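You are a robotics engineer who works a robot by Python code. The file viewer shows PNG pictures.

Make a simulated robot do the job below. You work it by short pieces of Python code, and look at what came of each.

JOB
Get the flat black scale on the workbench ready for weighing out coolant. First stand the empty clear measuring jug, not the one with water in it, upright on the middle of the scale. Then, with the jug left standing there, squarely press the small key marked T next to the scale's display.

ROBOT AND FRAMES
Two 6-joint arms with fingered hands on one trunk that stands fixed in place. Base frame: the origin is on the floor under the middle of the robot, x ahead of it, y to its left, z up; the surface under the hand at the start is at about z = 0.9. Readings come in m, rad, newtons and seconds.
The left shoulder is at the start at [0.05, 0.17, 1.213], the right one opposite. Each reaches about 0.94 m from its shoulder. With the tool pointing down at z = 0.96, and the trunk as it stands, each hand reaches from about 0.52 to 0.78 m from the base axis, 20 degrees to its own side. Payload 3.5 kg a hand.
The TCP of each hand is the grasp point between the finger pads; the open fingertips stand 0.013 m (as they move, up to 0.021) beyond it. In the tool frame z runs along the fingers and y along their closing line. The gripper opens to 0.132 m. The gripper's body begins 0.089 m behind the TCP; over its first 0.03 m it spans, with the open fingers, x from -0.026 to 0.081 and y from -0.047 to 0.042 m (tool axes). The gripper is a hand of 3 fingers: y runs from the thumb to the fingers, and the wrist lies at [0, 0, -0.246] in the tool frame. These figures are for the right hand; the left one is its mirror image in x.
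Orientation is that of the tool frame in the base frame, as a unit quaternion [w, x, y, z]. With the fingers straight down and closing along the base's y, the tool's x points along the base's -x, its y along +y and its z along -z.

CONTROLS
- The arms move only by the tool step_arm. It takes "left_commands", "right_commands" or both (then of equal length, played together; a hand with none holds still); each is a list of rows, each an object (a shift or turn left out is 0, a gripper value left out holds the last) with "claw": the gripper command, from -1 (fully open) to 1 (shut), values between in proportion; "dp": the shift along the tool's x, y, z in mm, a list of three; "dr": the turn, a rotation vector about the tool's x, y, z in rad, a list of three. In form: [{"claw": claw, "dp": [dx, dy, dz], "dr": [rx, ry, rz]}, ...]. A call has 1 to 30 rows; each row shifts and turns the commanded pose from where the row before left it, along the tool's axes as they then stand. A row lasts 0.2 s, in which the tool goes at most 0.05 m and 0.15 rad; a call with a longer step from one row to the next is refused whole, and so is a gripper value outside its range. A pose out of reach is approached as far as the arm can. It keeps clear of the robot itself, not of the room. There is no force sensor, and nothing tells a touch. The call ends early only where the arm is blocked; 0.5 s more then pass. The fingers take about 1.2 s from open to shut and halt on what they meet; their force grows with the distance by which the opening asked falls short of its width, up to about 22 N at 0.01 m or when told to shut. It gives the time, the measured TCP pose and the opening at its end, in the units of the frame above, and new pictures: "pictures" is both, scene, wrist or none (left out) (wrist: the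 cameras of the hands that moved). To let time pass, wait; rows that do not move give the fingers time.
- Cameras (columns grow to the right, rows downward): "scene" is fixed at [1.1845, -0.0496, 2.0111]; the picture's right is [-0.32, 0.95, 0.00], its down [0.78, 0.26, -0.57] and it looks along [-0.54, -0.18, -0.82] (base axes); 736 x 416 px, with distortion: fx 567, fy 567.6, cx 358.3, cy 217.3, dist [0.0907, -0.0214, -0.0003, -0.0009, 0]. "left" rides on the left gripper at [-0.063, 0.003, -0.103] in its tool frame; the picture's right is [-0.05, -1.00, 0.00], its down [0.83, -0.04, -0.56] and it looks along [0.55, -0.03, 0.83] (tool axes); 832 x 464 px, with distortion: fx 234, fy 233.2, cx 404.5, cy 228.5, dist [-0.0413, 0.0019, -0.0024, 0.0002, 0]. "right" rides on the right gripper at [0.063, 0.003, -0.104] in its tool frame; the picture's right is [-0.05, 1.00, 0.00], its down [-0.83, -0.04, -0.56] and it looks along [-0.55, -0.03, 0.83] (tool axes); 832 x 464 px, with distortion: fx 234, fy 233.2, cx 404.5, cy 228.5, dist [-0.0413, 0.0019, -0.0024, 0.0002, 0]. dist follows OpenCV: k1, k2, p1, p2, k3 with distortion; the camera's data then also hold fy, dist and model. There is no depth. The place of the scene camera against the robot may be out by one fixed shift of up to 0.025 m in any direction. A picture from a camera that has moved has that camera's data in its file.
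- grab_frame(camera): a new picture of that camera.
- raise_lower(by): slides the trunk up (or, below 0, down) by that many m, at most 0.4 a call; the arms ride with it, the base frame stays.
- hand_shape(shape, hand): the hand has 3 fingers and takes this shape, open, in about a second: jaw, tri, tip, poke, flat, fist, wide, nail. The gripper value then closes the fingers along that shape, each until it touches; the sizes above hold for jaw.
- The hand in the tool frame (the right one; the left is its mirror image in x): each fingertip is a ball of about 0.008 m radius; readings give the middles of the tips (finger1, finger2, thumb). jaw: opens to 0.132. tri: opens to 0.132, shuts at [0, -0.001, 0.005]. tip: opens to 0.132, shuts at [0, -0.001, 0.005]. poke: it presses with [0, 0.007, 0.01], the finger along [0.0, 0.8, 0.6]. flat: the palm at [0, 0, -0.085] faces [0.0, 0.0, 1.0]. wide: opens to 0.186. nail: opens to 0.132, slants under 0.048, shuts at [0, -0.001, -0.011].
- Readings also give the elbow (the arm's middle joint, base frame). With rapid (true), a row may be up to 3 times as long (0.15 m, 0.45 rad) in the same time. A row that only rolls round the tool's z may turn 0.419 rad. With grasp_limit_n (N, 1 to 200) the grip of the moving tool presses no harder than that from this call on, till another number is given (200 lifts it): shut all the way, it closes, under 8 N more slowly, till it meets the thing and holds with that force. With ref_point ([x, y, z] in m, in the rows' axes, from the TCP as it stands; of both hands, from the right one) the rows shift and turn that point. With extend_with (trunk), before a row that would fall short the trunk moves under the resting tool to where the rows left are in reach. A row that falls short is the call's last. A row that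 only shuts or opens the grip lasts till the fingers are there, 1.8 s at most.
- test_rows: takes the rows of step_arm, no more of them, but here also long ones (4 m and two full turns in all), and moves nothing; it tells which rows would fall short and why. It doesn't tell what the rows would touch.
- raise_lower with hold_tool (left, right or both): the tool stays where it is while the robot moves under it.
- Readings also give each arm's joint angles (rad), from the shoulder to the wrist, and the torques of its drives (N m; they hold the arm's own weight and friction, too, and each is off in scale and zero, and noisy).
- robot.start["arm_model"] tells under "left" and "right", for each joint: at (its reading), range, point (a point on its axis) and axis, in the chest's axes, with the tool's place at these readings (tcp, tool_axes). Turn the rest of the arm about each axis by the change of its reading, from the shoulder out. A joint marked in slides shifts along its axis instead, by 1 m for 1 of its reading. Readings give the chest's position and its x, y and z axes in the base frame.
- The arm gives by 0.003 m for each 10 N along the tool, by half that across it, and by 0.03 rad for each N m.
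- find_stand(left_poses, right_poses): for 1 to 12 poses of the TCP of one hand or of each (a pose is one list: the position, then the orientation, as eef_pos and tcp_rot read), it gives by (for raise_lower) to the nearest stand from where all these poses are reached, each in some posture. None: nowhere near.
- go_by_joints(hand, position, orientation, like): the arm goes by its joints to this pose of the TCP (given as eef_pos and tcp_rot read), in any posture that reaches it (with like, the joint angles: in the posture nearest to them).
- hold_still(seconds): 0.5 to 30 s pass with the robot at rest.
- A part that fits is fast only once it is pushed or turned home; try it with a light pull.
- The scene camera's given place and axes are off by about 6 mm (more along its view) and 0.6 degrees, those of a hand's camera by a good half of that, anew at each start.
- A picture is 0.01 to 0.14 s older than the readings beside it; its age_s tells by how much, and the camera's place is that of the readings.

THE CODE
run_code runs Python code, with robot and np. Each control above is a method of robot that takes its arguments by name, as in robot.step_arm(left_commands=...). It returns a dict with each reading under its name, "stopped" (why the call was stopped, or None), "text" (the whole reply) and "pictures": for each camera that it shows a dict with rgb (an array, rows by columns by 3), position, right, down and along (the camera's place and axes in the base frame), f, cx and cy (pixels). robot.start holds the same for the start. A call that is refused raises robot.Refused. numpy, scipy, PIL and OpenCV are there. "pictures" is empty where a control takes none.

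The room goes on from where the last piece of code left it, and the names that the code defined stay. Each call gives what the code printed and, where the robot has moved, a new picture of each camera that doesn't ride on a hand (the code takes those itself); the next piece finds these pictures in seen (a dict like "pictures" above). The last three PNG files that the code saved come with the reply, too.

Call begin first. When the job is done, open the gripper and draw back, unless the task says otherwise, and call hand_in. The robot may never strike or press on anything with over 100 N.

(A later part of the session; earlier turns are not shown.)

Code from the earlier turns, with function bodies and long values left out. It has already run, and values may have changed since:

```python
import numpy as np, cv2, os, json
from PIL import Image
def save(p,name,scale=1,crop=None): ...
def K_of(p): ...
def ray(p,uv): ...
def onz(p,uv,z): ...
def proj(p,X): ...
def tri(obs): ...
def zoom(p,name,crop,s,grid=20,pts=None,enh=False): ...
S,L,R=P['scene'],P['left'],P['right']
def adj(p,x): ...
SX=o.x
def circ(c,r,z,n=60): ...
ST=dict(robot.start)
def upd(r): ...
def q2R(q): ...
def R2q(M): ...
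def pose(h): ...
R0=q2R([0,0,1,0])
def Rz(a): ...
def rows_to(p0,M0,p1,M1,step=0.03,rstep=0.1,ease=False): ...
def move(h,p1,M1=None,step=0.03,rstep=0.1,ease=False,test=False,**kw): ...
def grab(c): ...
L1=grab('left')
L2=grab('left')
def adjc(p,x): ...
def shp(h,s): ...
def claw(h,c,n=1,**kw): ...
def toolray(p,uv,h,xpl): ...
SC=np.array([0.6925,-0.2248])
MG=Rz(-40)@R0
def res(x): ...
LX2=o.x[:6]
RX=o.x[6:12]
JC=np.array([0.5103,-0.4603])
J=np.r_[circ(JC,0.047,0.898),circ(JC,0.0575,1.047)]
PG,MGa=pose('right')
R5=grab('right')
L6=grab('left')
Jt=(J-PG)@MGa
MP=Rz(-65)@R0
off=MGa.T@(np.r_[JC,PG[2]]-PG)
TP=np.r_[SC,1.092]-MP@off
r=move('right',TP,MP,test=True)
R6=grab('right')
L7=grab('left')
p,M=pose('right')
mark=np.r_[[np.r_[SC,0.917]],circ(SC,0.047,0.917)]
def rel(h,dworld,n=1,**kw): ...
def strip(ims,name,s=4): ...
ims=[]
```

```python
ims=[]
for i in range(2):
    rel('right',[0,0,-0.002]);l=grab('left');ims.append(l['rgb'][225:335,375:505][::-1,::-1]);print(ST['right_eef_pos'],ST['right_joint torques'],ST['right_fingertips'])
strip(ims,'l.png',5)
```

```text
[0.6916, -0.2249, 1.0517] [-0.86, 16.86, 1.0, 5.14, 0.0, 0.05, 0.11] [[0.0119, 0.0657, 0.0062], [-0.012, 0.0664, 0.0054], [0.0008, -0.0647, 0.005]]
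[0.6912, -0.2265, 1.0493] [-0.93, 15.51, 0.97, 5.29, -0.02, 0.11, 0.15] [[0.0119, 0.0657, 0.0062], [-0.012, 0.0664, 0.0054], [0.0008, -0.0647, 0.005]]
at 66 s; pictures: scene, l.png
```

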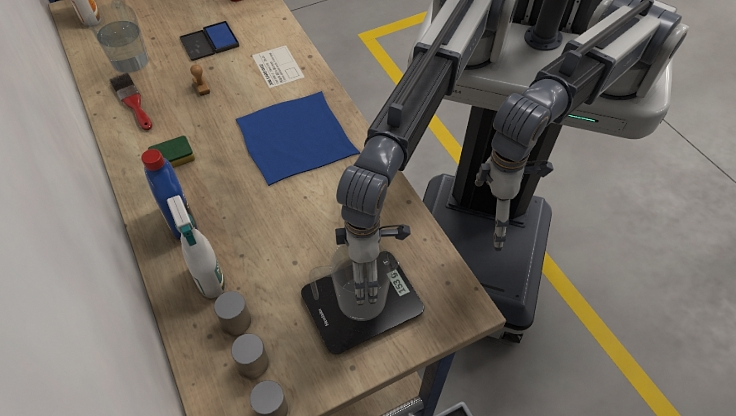

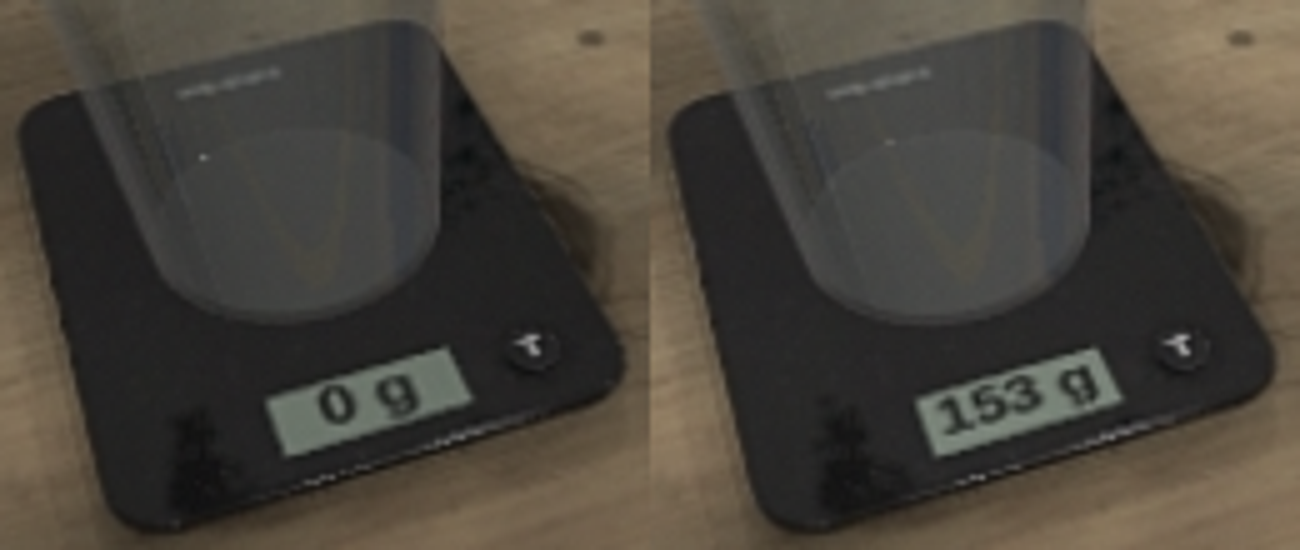

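```python
r=upd(robot.step_arm(right_commands=[{'claw':c} for c in(-0.72,-0.85,-1,-1,-1)]))
print(r['right_gripper_width'],r['right_fingertips'],r['right_eef_pos'])
R7=grab('right');l=grab('left')
zoom(R7,'r.png',(200,0,620,350),3,pts=proj(adjc(R7,RX),mark),enh=True)
strip([l['rgb'][225:335,375:505][::-1,::-1]],'l.png',5)
```

```text
0.1319 [[0.0116, 0.0741, 0.0055], [-0.0118, 0.0741, 0.0064], [0.0, -0.0742, 0.0037]] [0.6913, -0.2263, 1.0489]
at 68 s; pictures: scene, r.png, l.png
```

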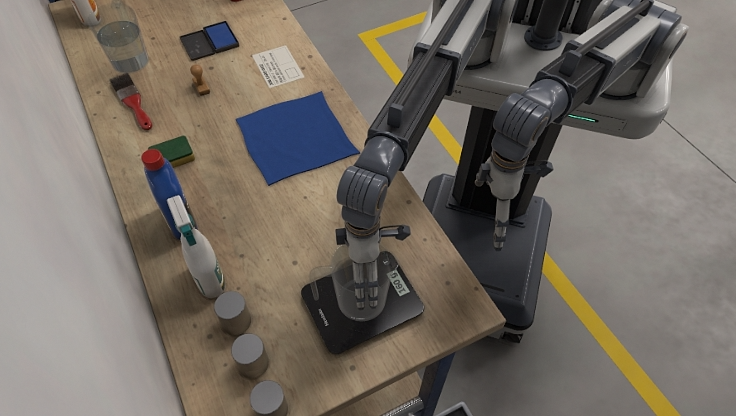

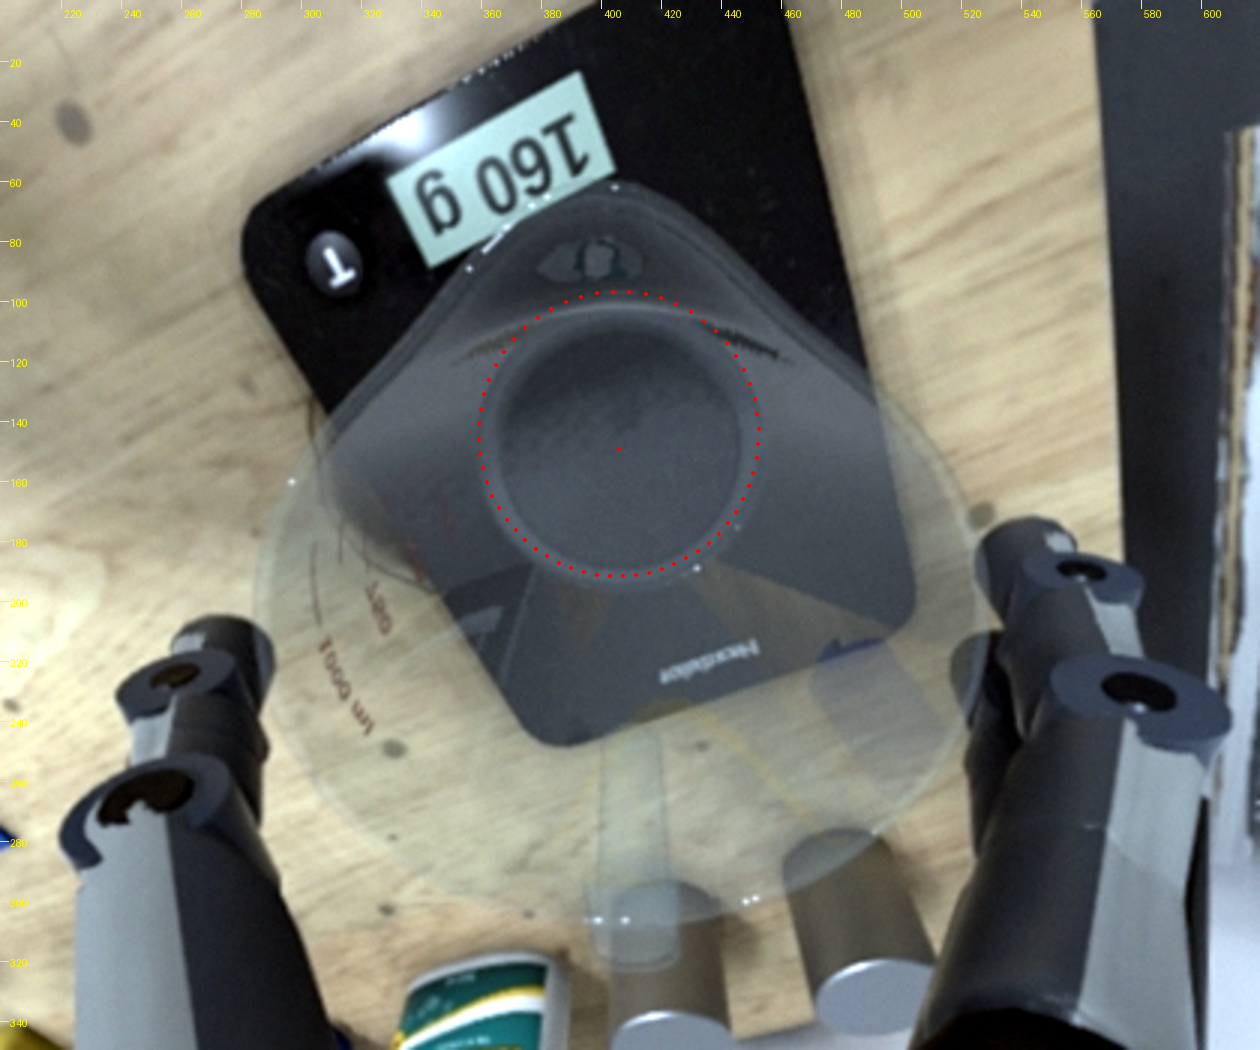

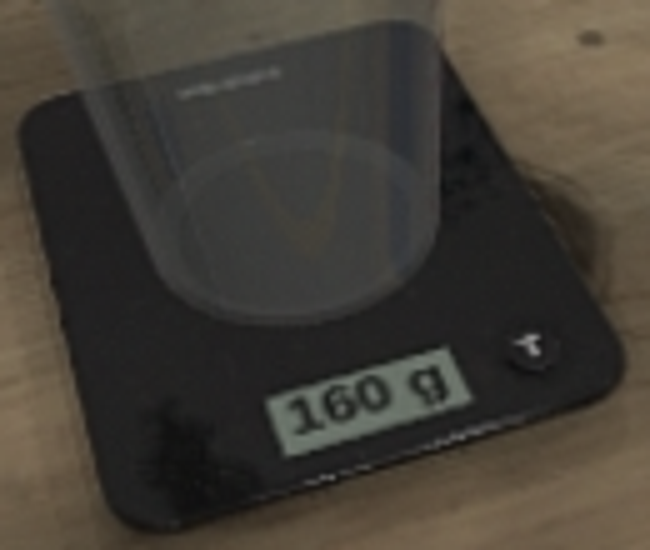

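```python
p,M=pose('right')
move('right',[p[0],p[1],1.13],MP,step=0.012,ease=True)
print(ST['right_joint angles'])
print('cart corner',tri([(adjc(L1,LX2),(630,205)),(adjc(L2,LX2),(814,180))]))
MK=Rz(45)@R0
KEY=np.array([0.5939,-0.2036,0.919])
TH=np.array([0,-0.075,0.004])
TK=KEY+[0,0,0.008]-MK@TH;print(TK)
move('left',[0.64,0.03,1.06],Rz(-280)@R0,test=True)
move('right',[TK[0],TK[1],1.13],MK,test=True)
```

```text
right [ 0.691  -0.2255  1.1297] err mm [-0.3  0.8 -0.3] rot err [0.     0.     0.0012] w 0.1319
[0.087, 1.822, 0.0, 0.243, 0.0, -1.82, -0.524]
cart corner (array([0.85959563, 0.01873951, 0.96223706]), [0.0005, 0.0005])
[ 0.54086699 -0.15056699  0.931     ]
left hand would fall short: row 6 (row 6: joint 6 at its end (1 is at the shoulder); short by 0.013 m and 0.052 rad; no clear posture reaches the last pose from here; it does with the tool turned by [0.157, -0.209, 0.0] rad about the base axes; with extend_with the robot looks for a place from which the rows are in reach)
left fingertips at the last pose, as now bent (base frame): [[0.569, 0.055, 1.055], [0.565, 0.031, 1.054], [0.714, 0.017, 1.056]]
every row is in reach
right fingertips at the last pose, as now bent (base frame): [[0.481, -0.107, 1.125], [0.498, -0.09, 1.124], [0.594, -0.204, 1.126]]
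at 71 s; pictures: scene
```

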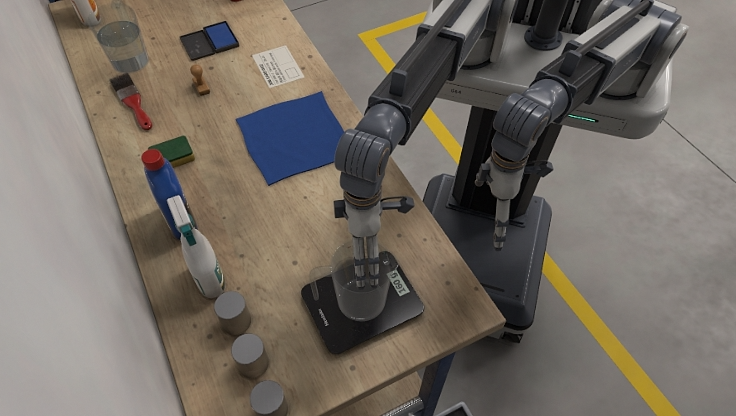

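```python
move('left',[0.64,0.03,1.05],Rz(-266)@R0)
move('right',[TK[0],TK[1],1.13],MK,rstep=0.12)
move('right',[TK[0]-0.01,TK[1]+0.005,1.02],MK,step=0.015,ease=True)
R8=grab('right');L8=grab('left')
save(R8,'r.png',1.8);save(L8,'l.png',1.8)
```

```text
left [0.6397 0.0309 1.0511] err mm [-0.3  0.9  1.1] rot err [ 0.0043 -0.0013 -0.0033] w 0.1316
right [ 0.5415 -0.1511  1.1301] err mm [ 0.6 -0.5  0.1] rot err [ 0.0015 -0.0037 -0.0014] w 0.1319
right [ 0.5319 -0.1441  1.0193] err mm [ 1.   1.5 -0.7] rot err [ 0.      0.     -0.0014] w 0.1319
at 79 s; pictures: scene, r.png, l.png
```

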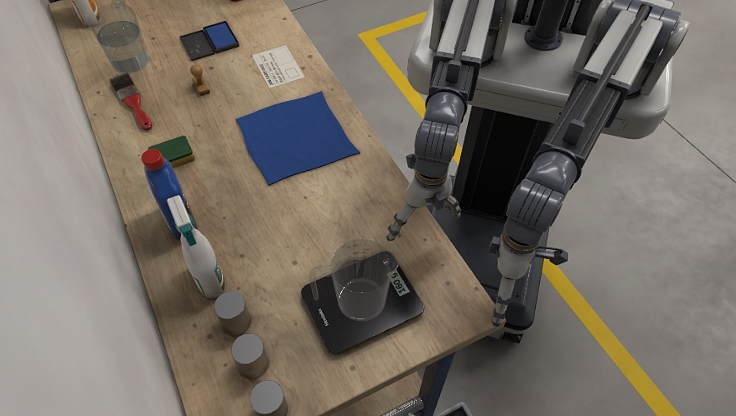

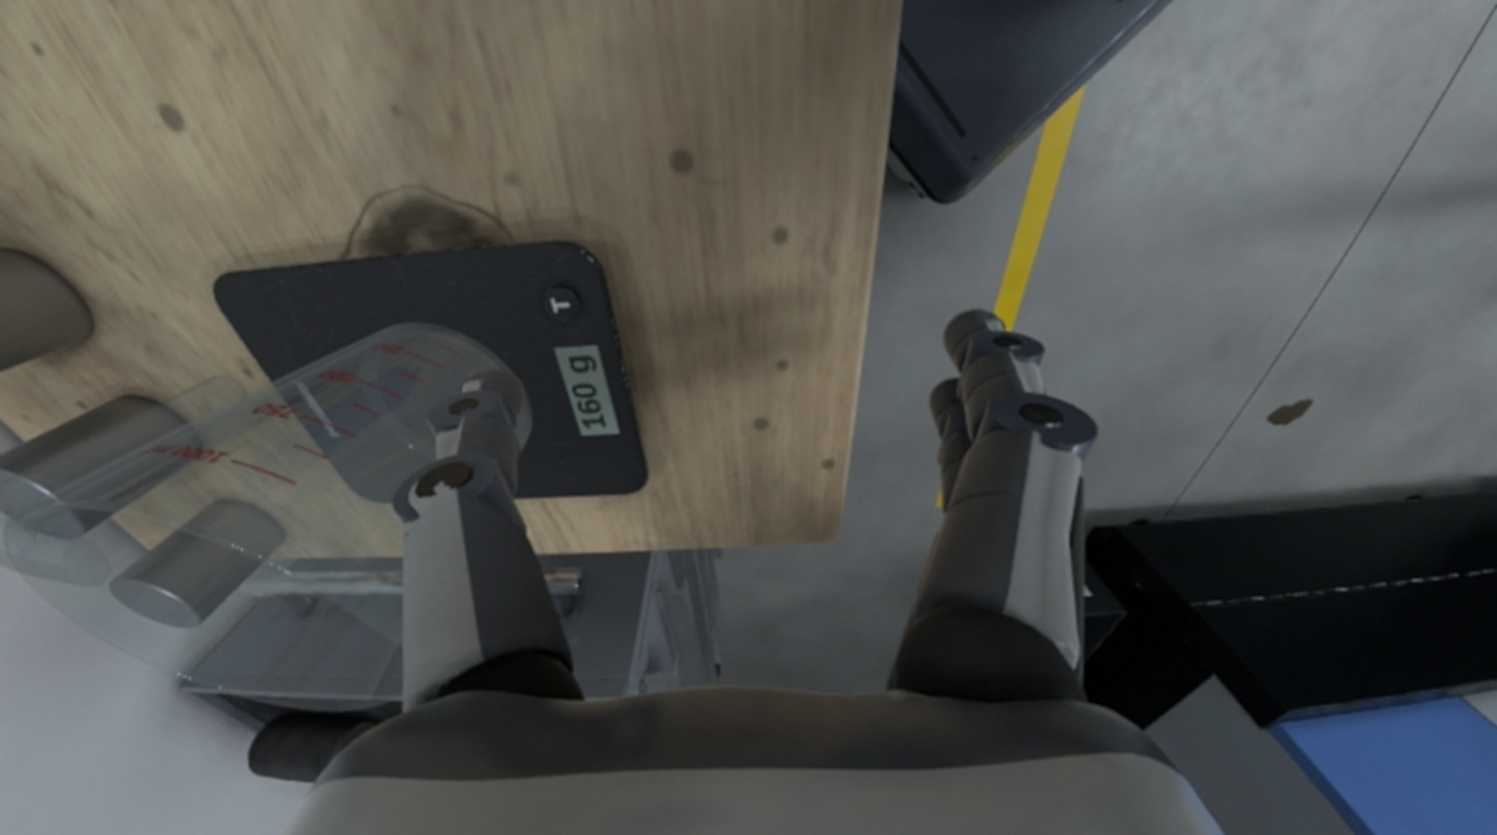

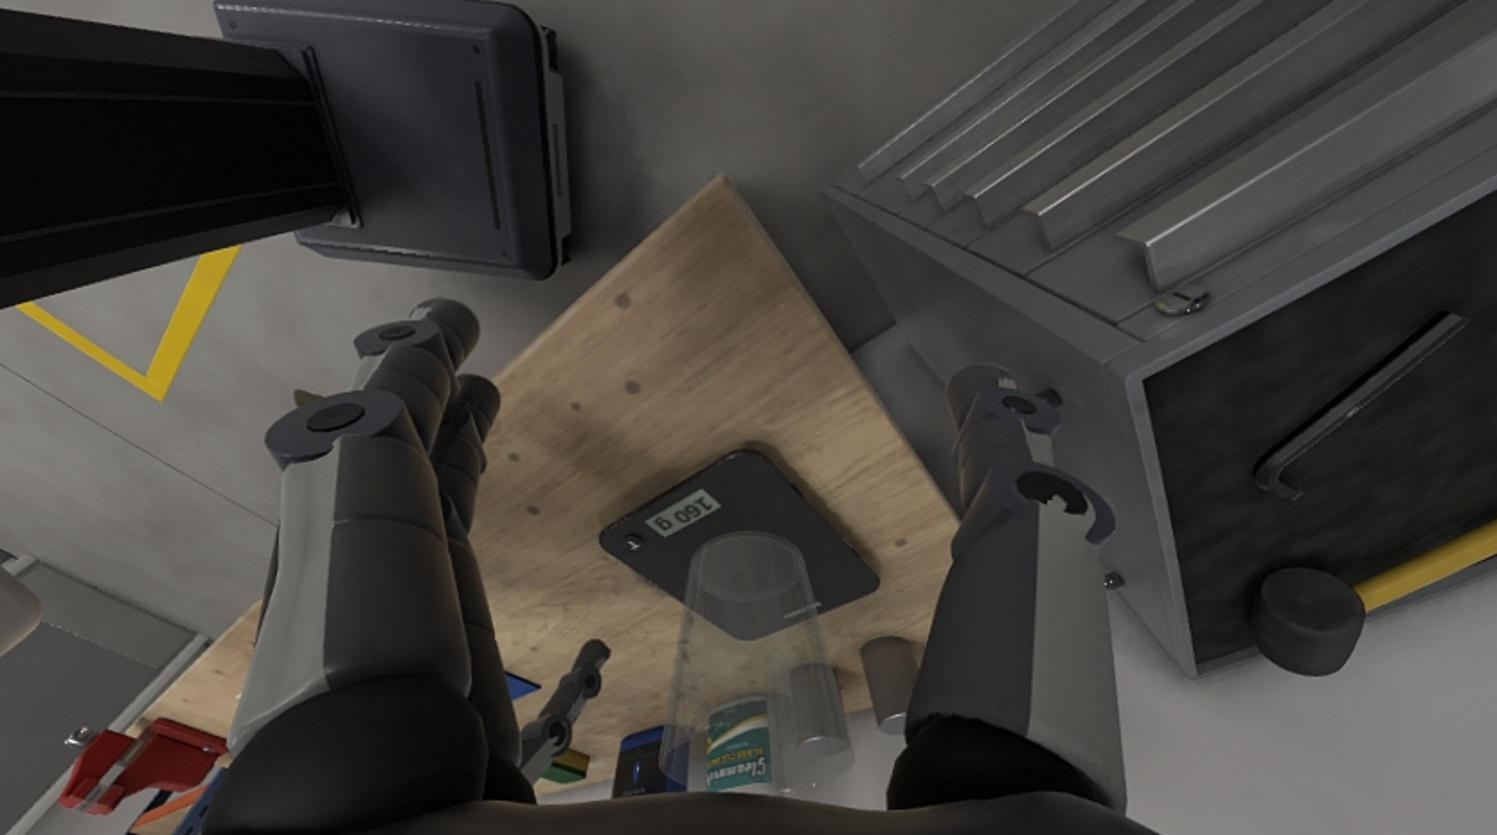

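```python
move('right',TK+[0,0,0.022],MK,step=0.012,ease=True)
def look():
    global Rn,Ln,Sn
    Rn=grab('right');Ln=grab('left');Sn=grab('scene')
    p,M=pose('right');th=p+M@np.array(ST['right_fingertips'][2]);print('thumb',np.round(th,4),ST['right_fingertips'][2])
    pts=np.array([KEY,th,[th[0],th[1],KEY[2]]])
    zoom(Rn,'r.png',(220,140,380,290),6,pts=proj(adjc(Rn,RX),pts),enh=True)
    zoom(Ln,'l.png',(300,250,420,370),8,pts=proj(adjc(Ln,LX2),pts),enh=True)
    zoom(Sn,'s.png',(345,215,435,305),10,pts=proj(adj(Sn,SX),pts),enh=True)
look()
```

```text
right [ 0.5401 -0.1502  0.9525] err mm [-0.8  0.4 -0.5] rot err [ 0.      0.     -0.0014] w 0.1319
thumb [ 0.5925 -0.2027  0.9488] [0.0, -0.0742, 0.0037]
at 81 s; pictures: scene, r.png, l.png, s.png
```

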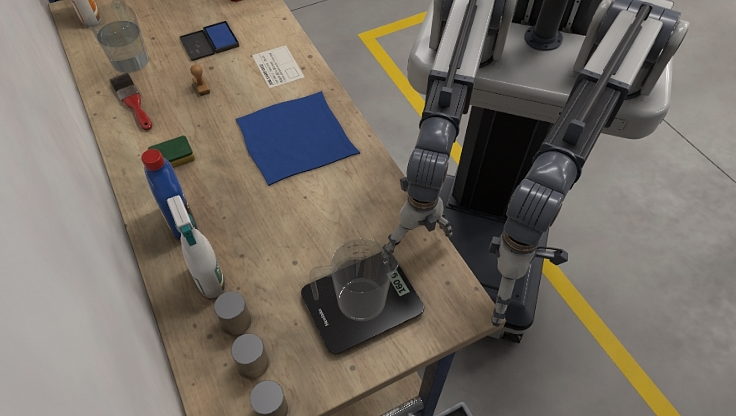

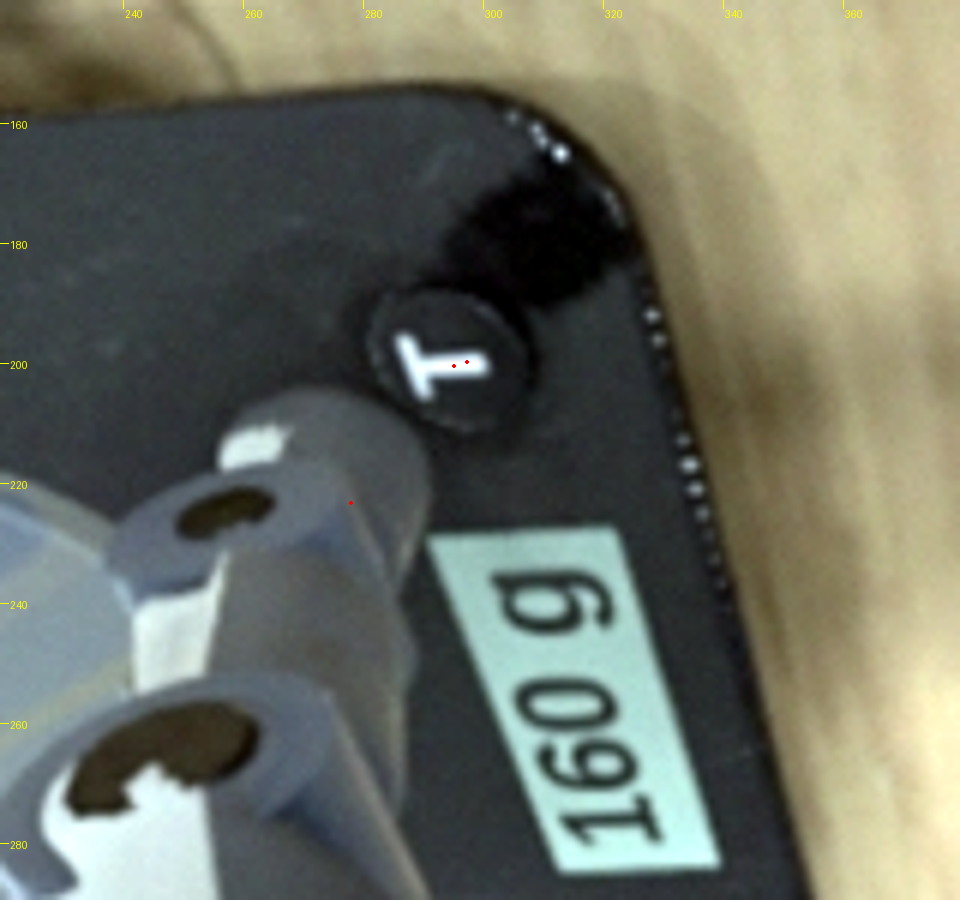

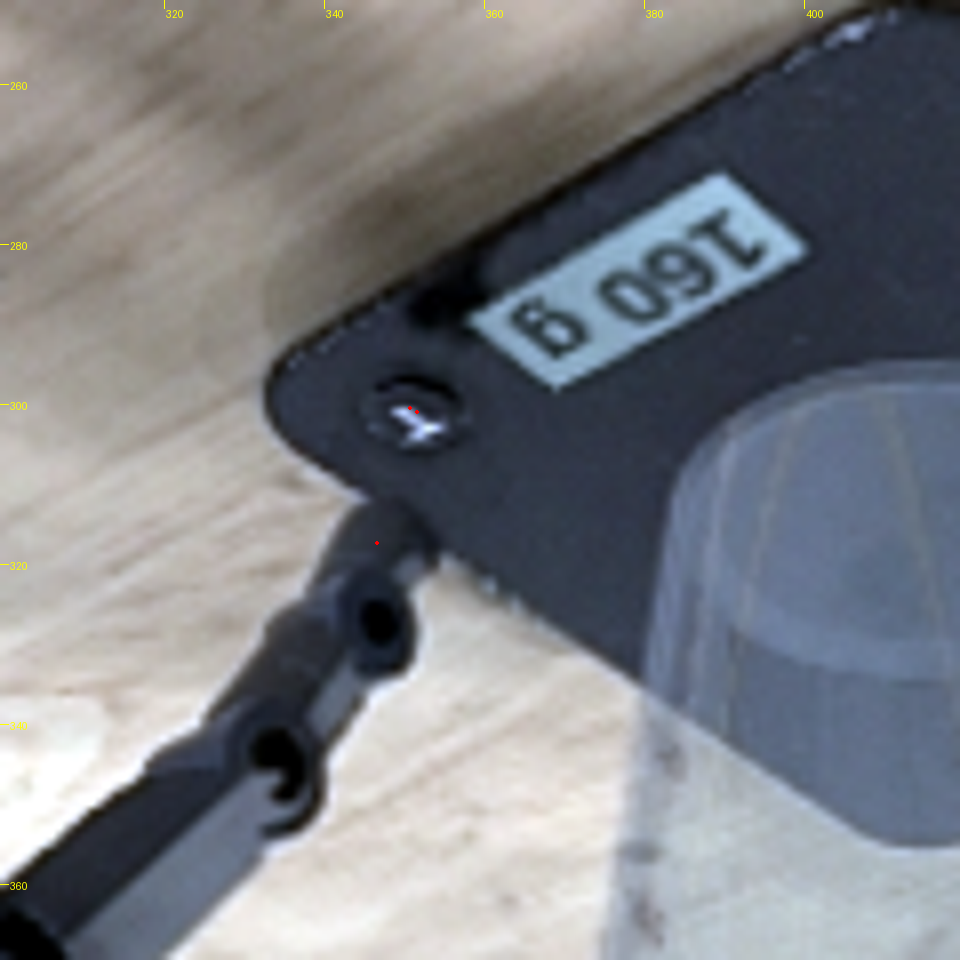

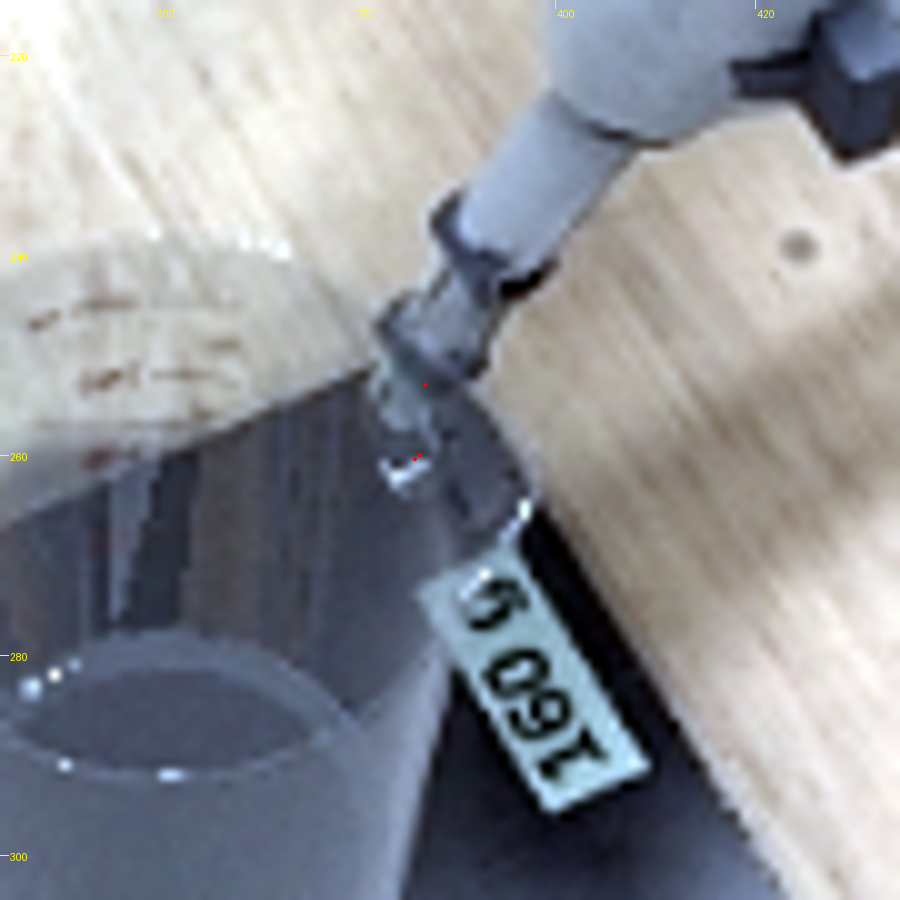

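```python
rel('right',[0.0012,-0.0008,-0.013],n=4)
print(ST['right_eef_pos'],ST['right_tcp_rot'],ST['right_joint torques'])
look()
```

```text
[0.5424, -0.1527, 0.9404] [0.0, -0.382, 0.924, 0.0] [-0.89, 12.58, 0.93, -0.64, 0.0, -0.01, 0.12]
thumb [ 0.5948 -0.2052  0.9367] [0.0, -0.0742, 0.0037]
at 82 s; pictures: scene, r.png, l.png, s.png
```

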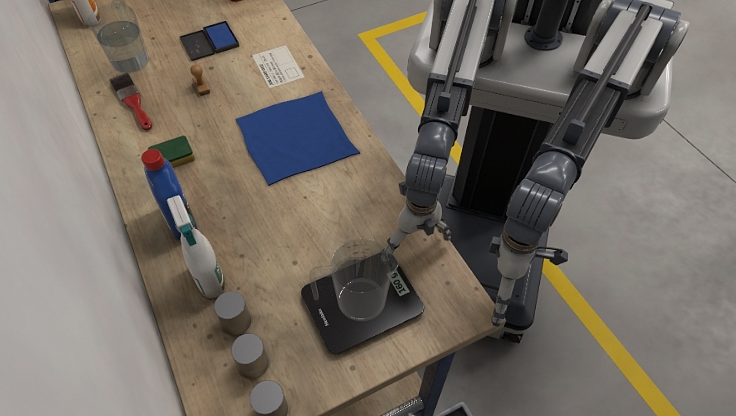

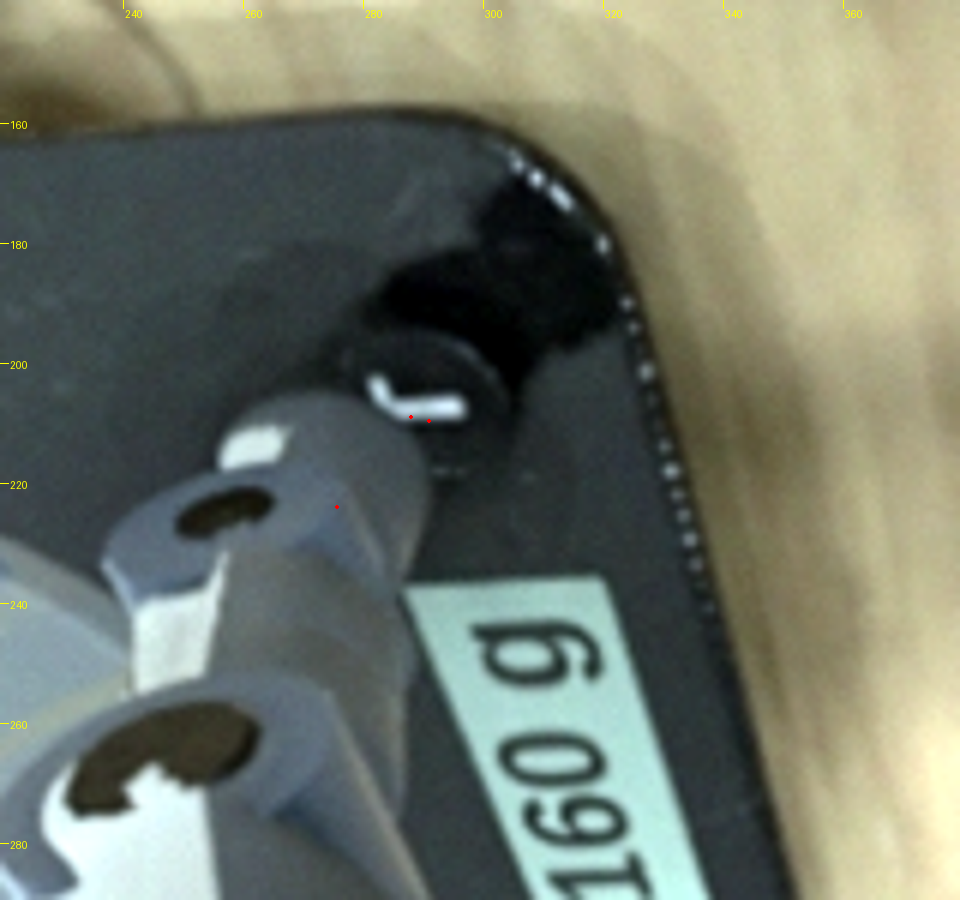

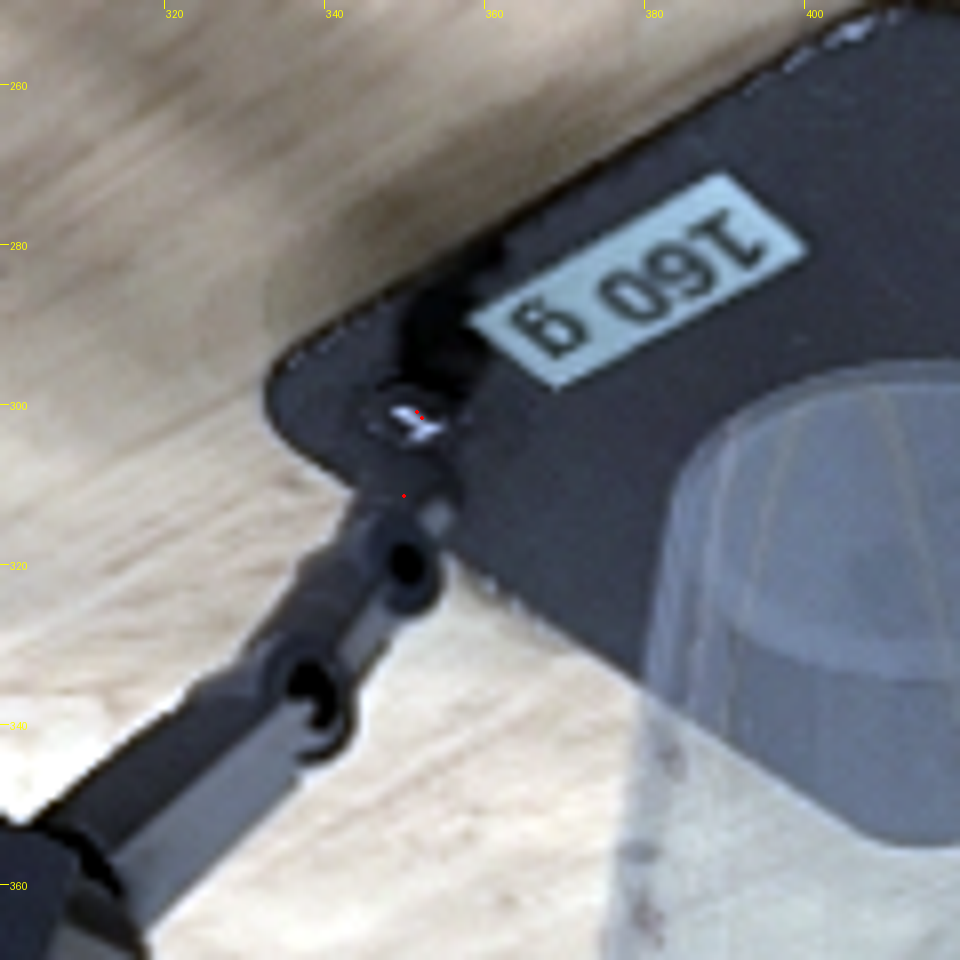

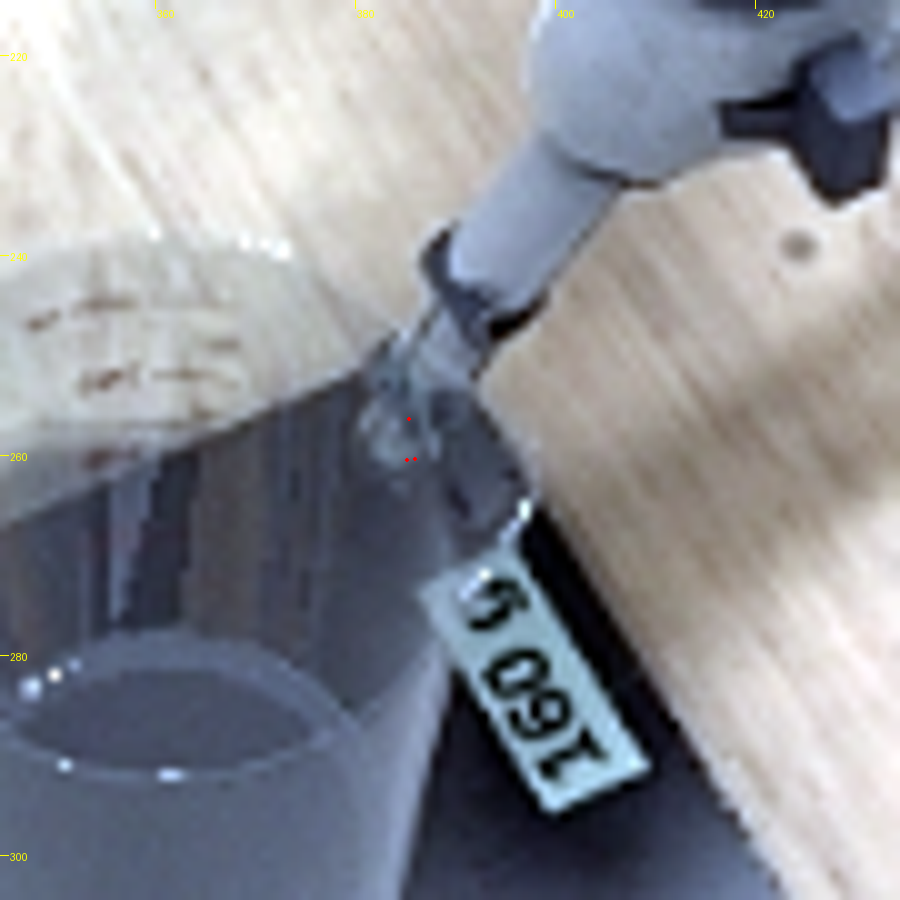

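```python
base=Ln['rgb'][272:298,360:400].astype(float)
ims=[];t0=ST['right_joint torques'][1]
rel('right',[-0.0008,0.0008,-0.004],n=2)
for i in range(7):
    rel('right',[0,0,-0.002]);l=grab('left');ims.append(l['rgb'][262:332,330:410][::-1,::-1])
    d=np.abs(l['rgb'][272:298,360:400]-base).mean()
    print(ST['right_eef_pos'],ST['right_joint torques'],ST['right_fingertips'][2],round(d,1))
    if t0-ST['right_joint torques'][1]>2.5 or d>8 or ST.get('stopped'):break
strip(ims[-4:],'l.png',5)
Rn=grab('right');zoom(Rn,'r.png',(220,140,380,320),5,enh=True)
```

```text
[0.5395, -0.1509, 0.935] [-0.56, 12.27, 0.91, -0.35, 0.01, 0.02, 0.11] [0.0, -0.0742, 0.0037] 5.8
[0.5405, -0.1524, 0.9327] [-0.98, 12.26, 1.03, -1.01, -0.04, 0.0, 0.14] [0.0, -0.0742, 0.0037] 3.9
[0.5402, -0.1507, 0.931] [-0.68, 11.65, 0.93, -0.87, -0.1, 0.0, 0.15] [0.0, -0.0742, 0.0037] 2.7
[0.5409, -0.1523, 0.9296] [-0.89, 11.29, 1.1, -0.24, -0.06, 0.12, 0.13] [0.0, -0.0742, 0.0037] 2.7
[0.5401, -0.1525, 0.9284] [-0.41, 9.24, 1.07, 0.23, -0.1, -0.04, 0.16] [-0.0003, -0.0756, 0.0034] 2.5
at 85 s; pictures: scene, l.png, r.png
```

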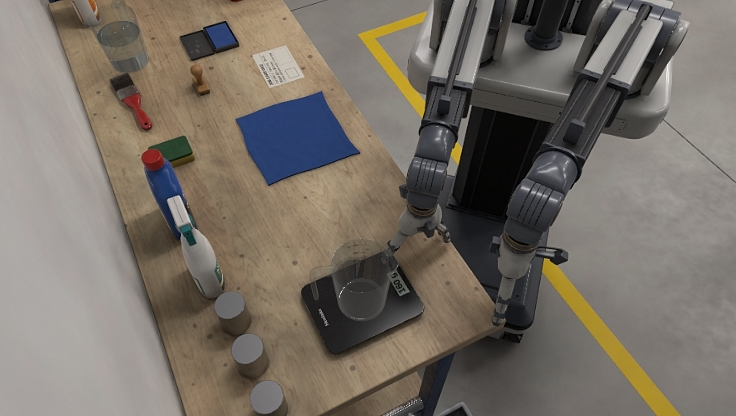

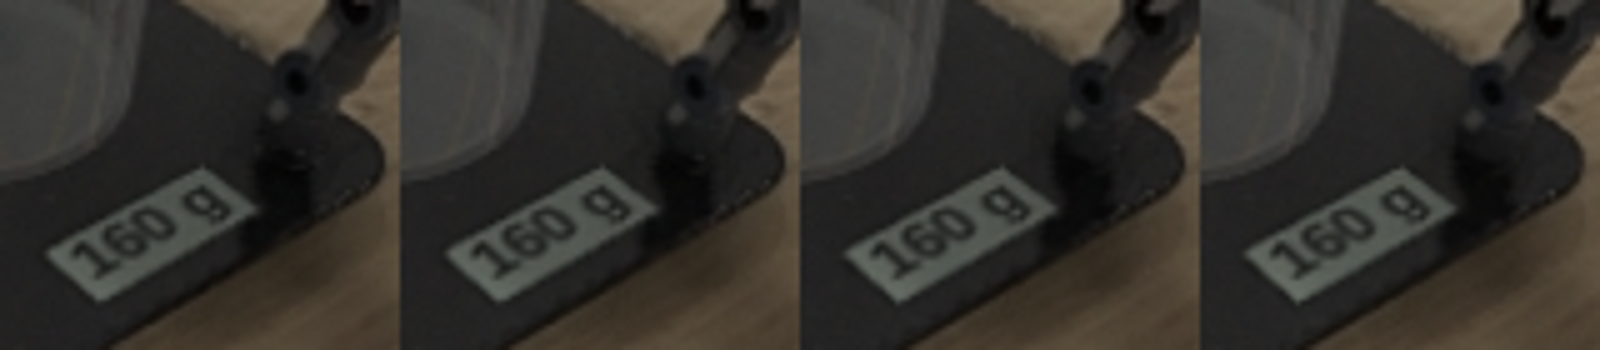

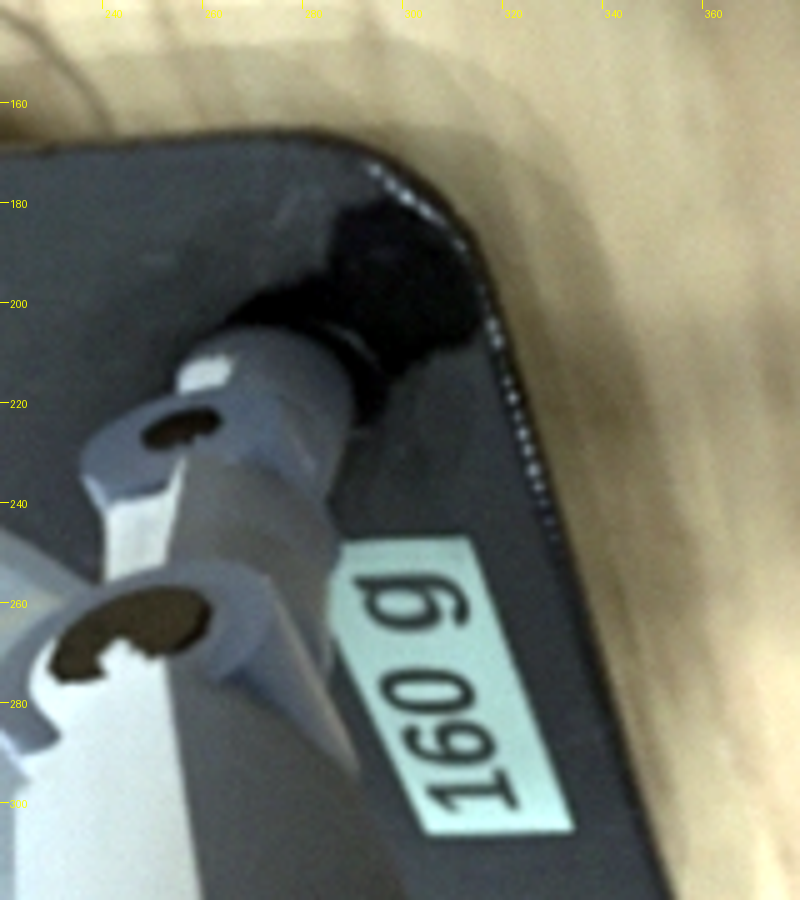

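```python
rel('right',[0,0,0.02],n=4)
l1=grab('left')
upd(robot.hold_still(seconds=1.5));l2=grab('left')
strip([x['rgb'][262:332,330:410][::-1,::-1] for x in(l1,l2)],'l.png',7)
Rn=grab('right');zoom(Rn,'r.png',(220,140,380,320),5,enh=True)
print(ST['right_eef_pos'])
```

```text
[0.5403, -0.1513, 0.9459]
at 88 s; pictures: scene, l.png, r.png
```

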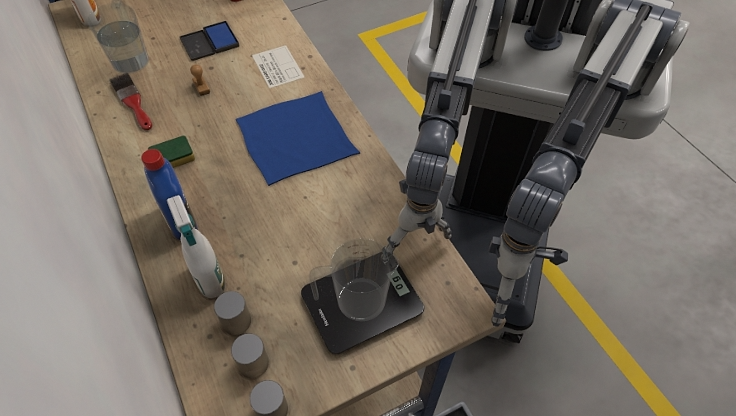

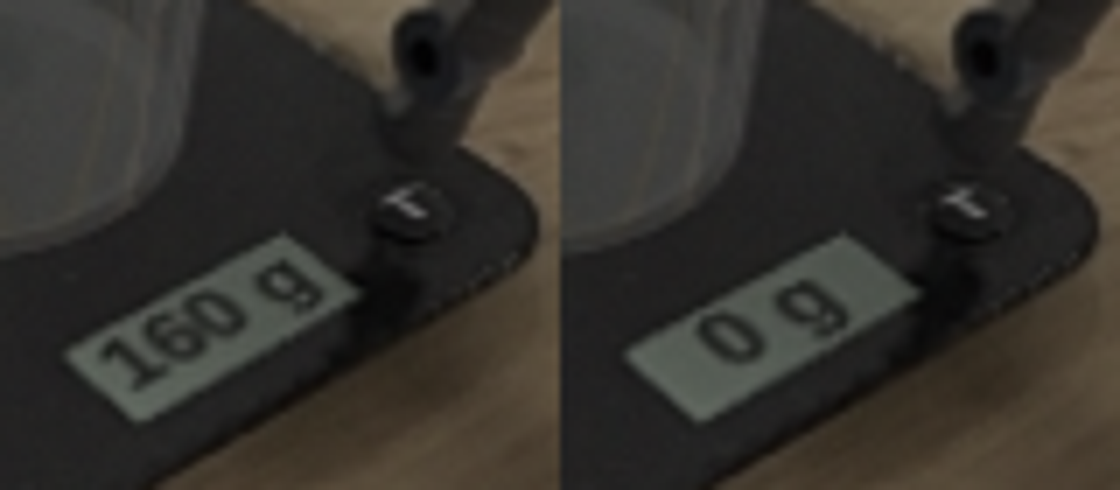

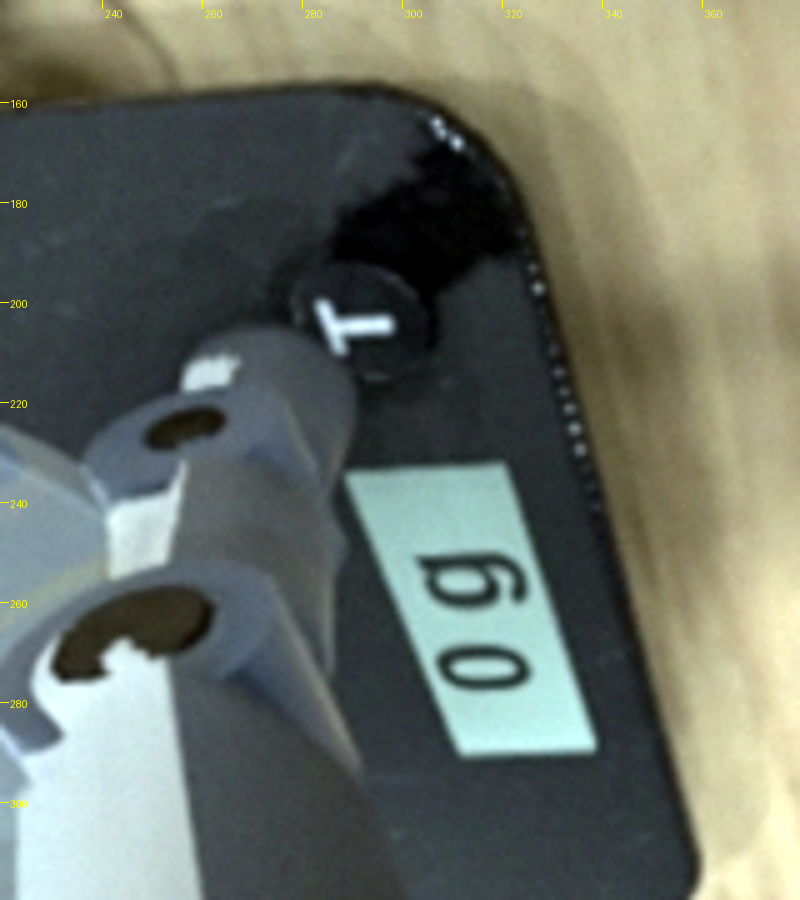

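```python
move('right',[0.52,-0.15,1.16],MK,step=0.02,ease=True)
move('right',[0.45,-0.38,1.19],R0,step=0.03)
move('left',[0.55,0.03,1.15],Rz(-250)@R0)
upd(robot.hold_still(seconds=3))
Ln=grab('left');Sn=grab('scene')
zoom(Ln,'l.png',(340,200,540,440),4,pts=proj(adjc(Ln,LX2),mark))
a=np.concatenate([S['rgb'],Sn['rgb']],0);Image.fromarray(a).resize((1472,1664),Image.BICUBIC).save('s.png')
print(ST['left_gripper_width'],ST['right_gripper_width'])
```

```text
right [ 0.5206 -0.1485  1.1607] err mm [0.6 1.5 0.7] rot err [-0.0004  0.0063  0.005 ] w 0.1318
right [ 0.4654 -0.3317  1.18  ] err mm [ 15.4  48.3 -10. ] rot err [-0.002  -0.01    0.1703] w 0.1318
left [0.5538 0.0294 1.1483] err mm [ 3.8 -0.6 -1.7] rot err [0.0007 0.0044 0.0036] w 0.1316
0.1316 0.1318
at 99 s; pictures: scene, l.png, s.png
```

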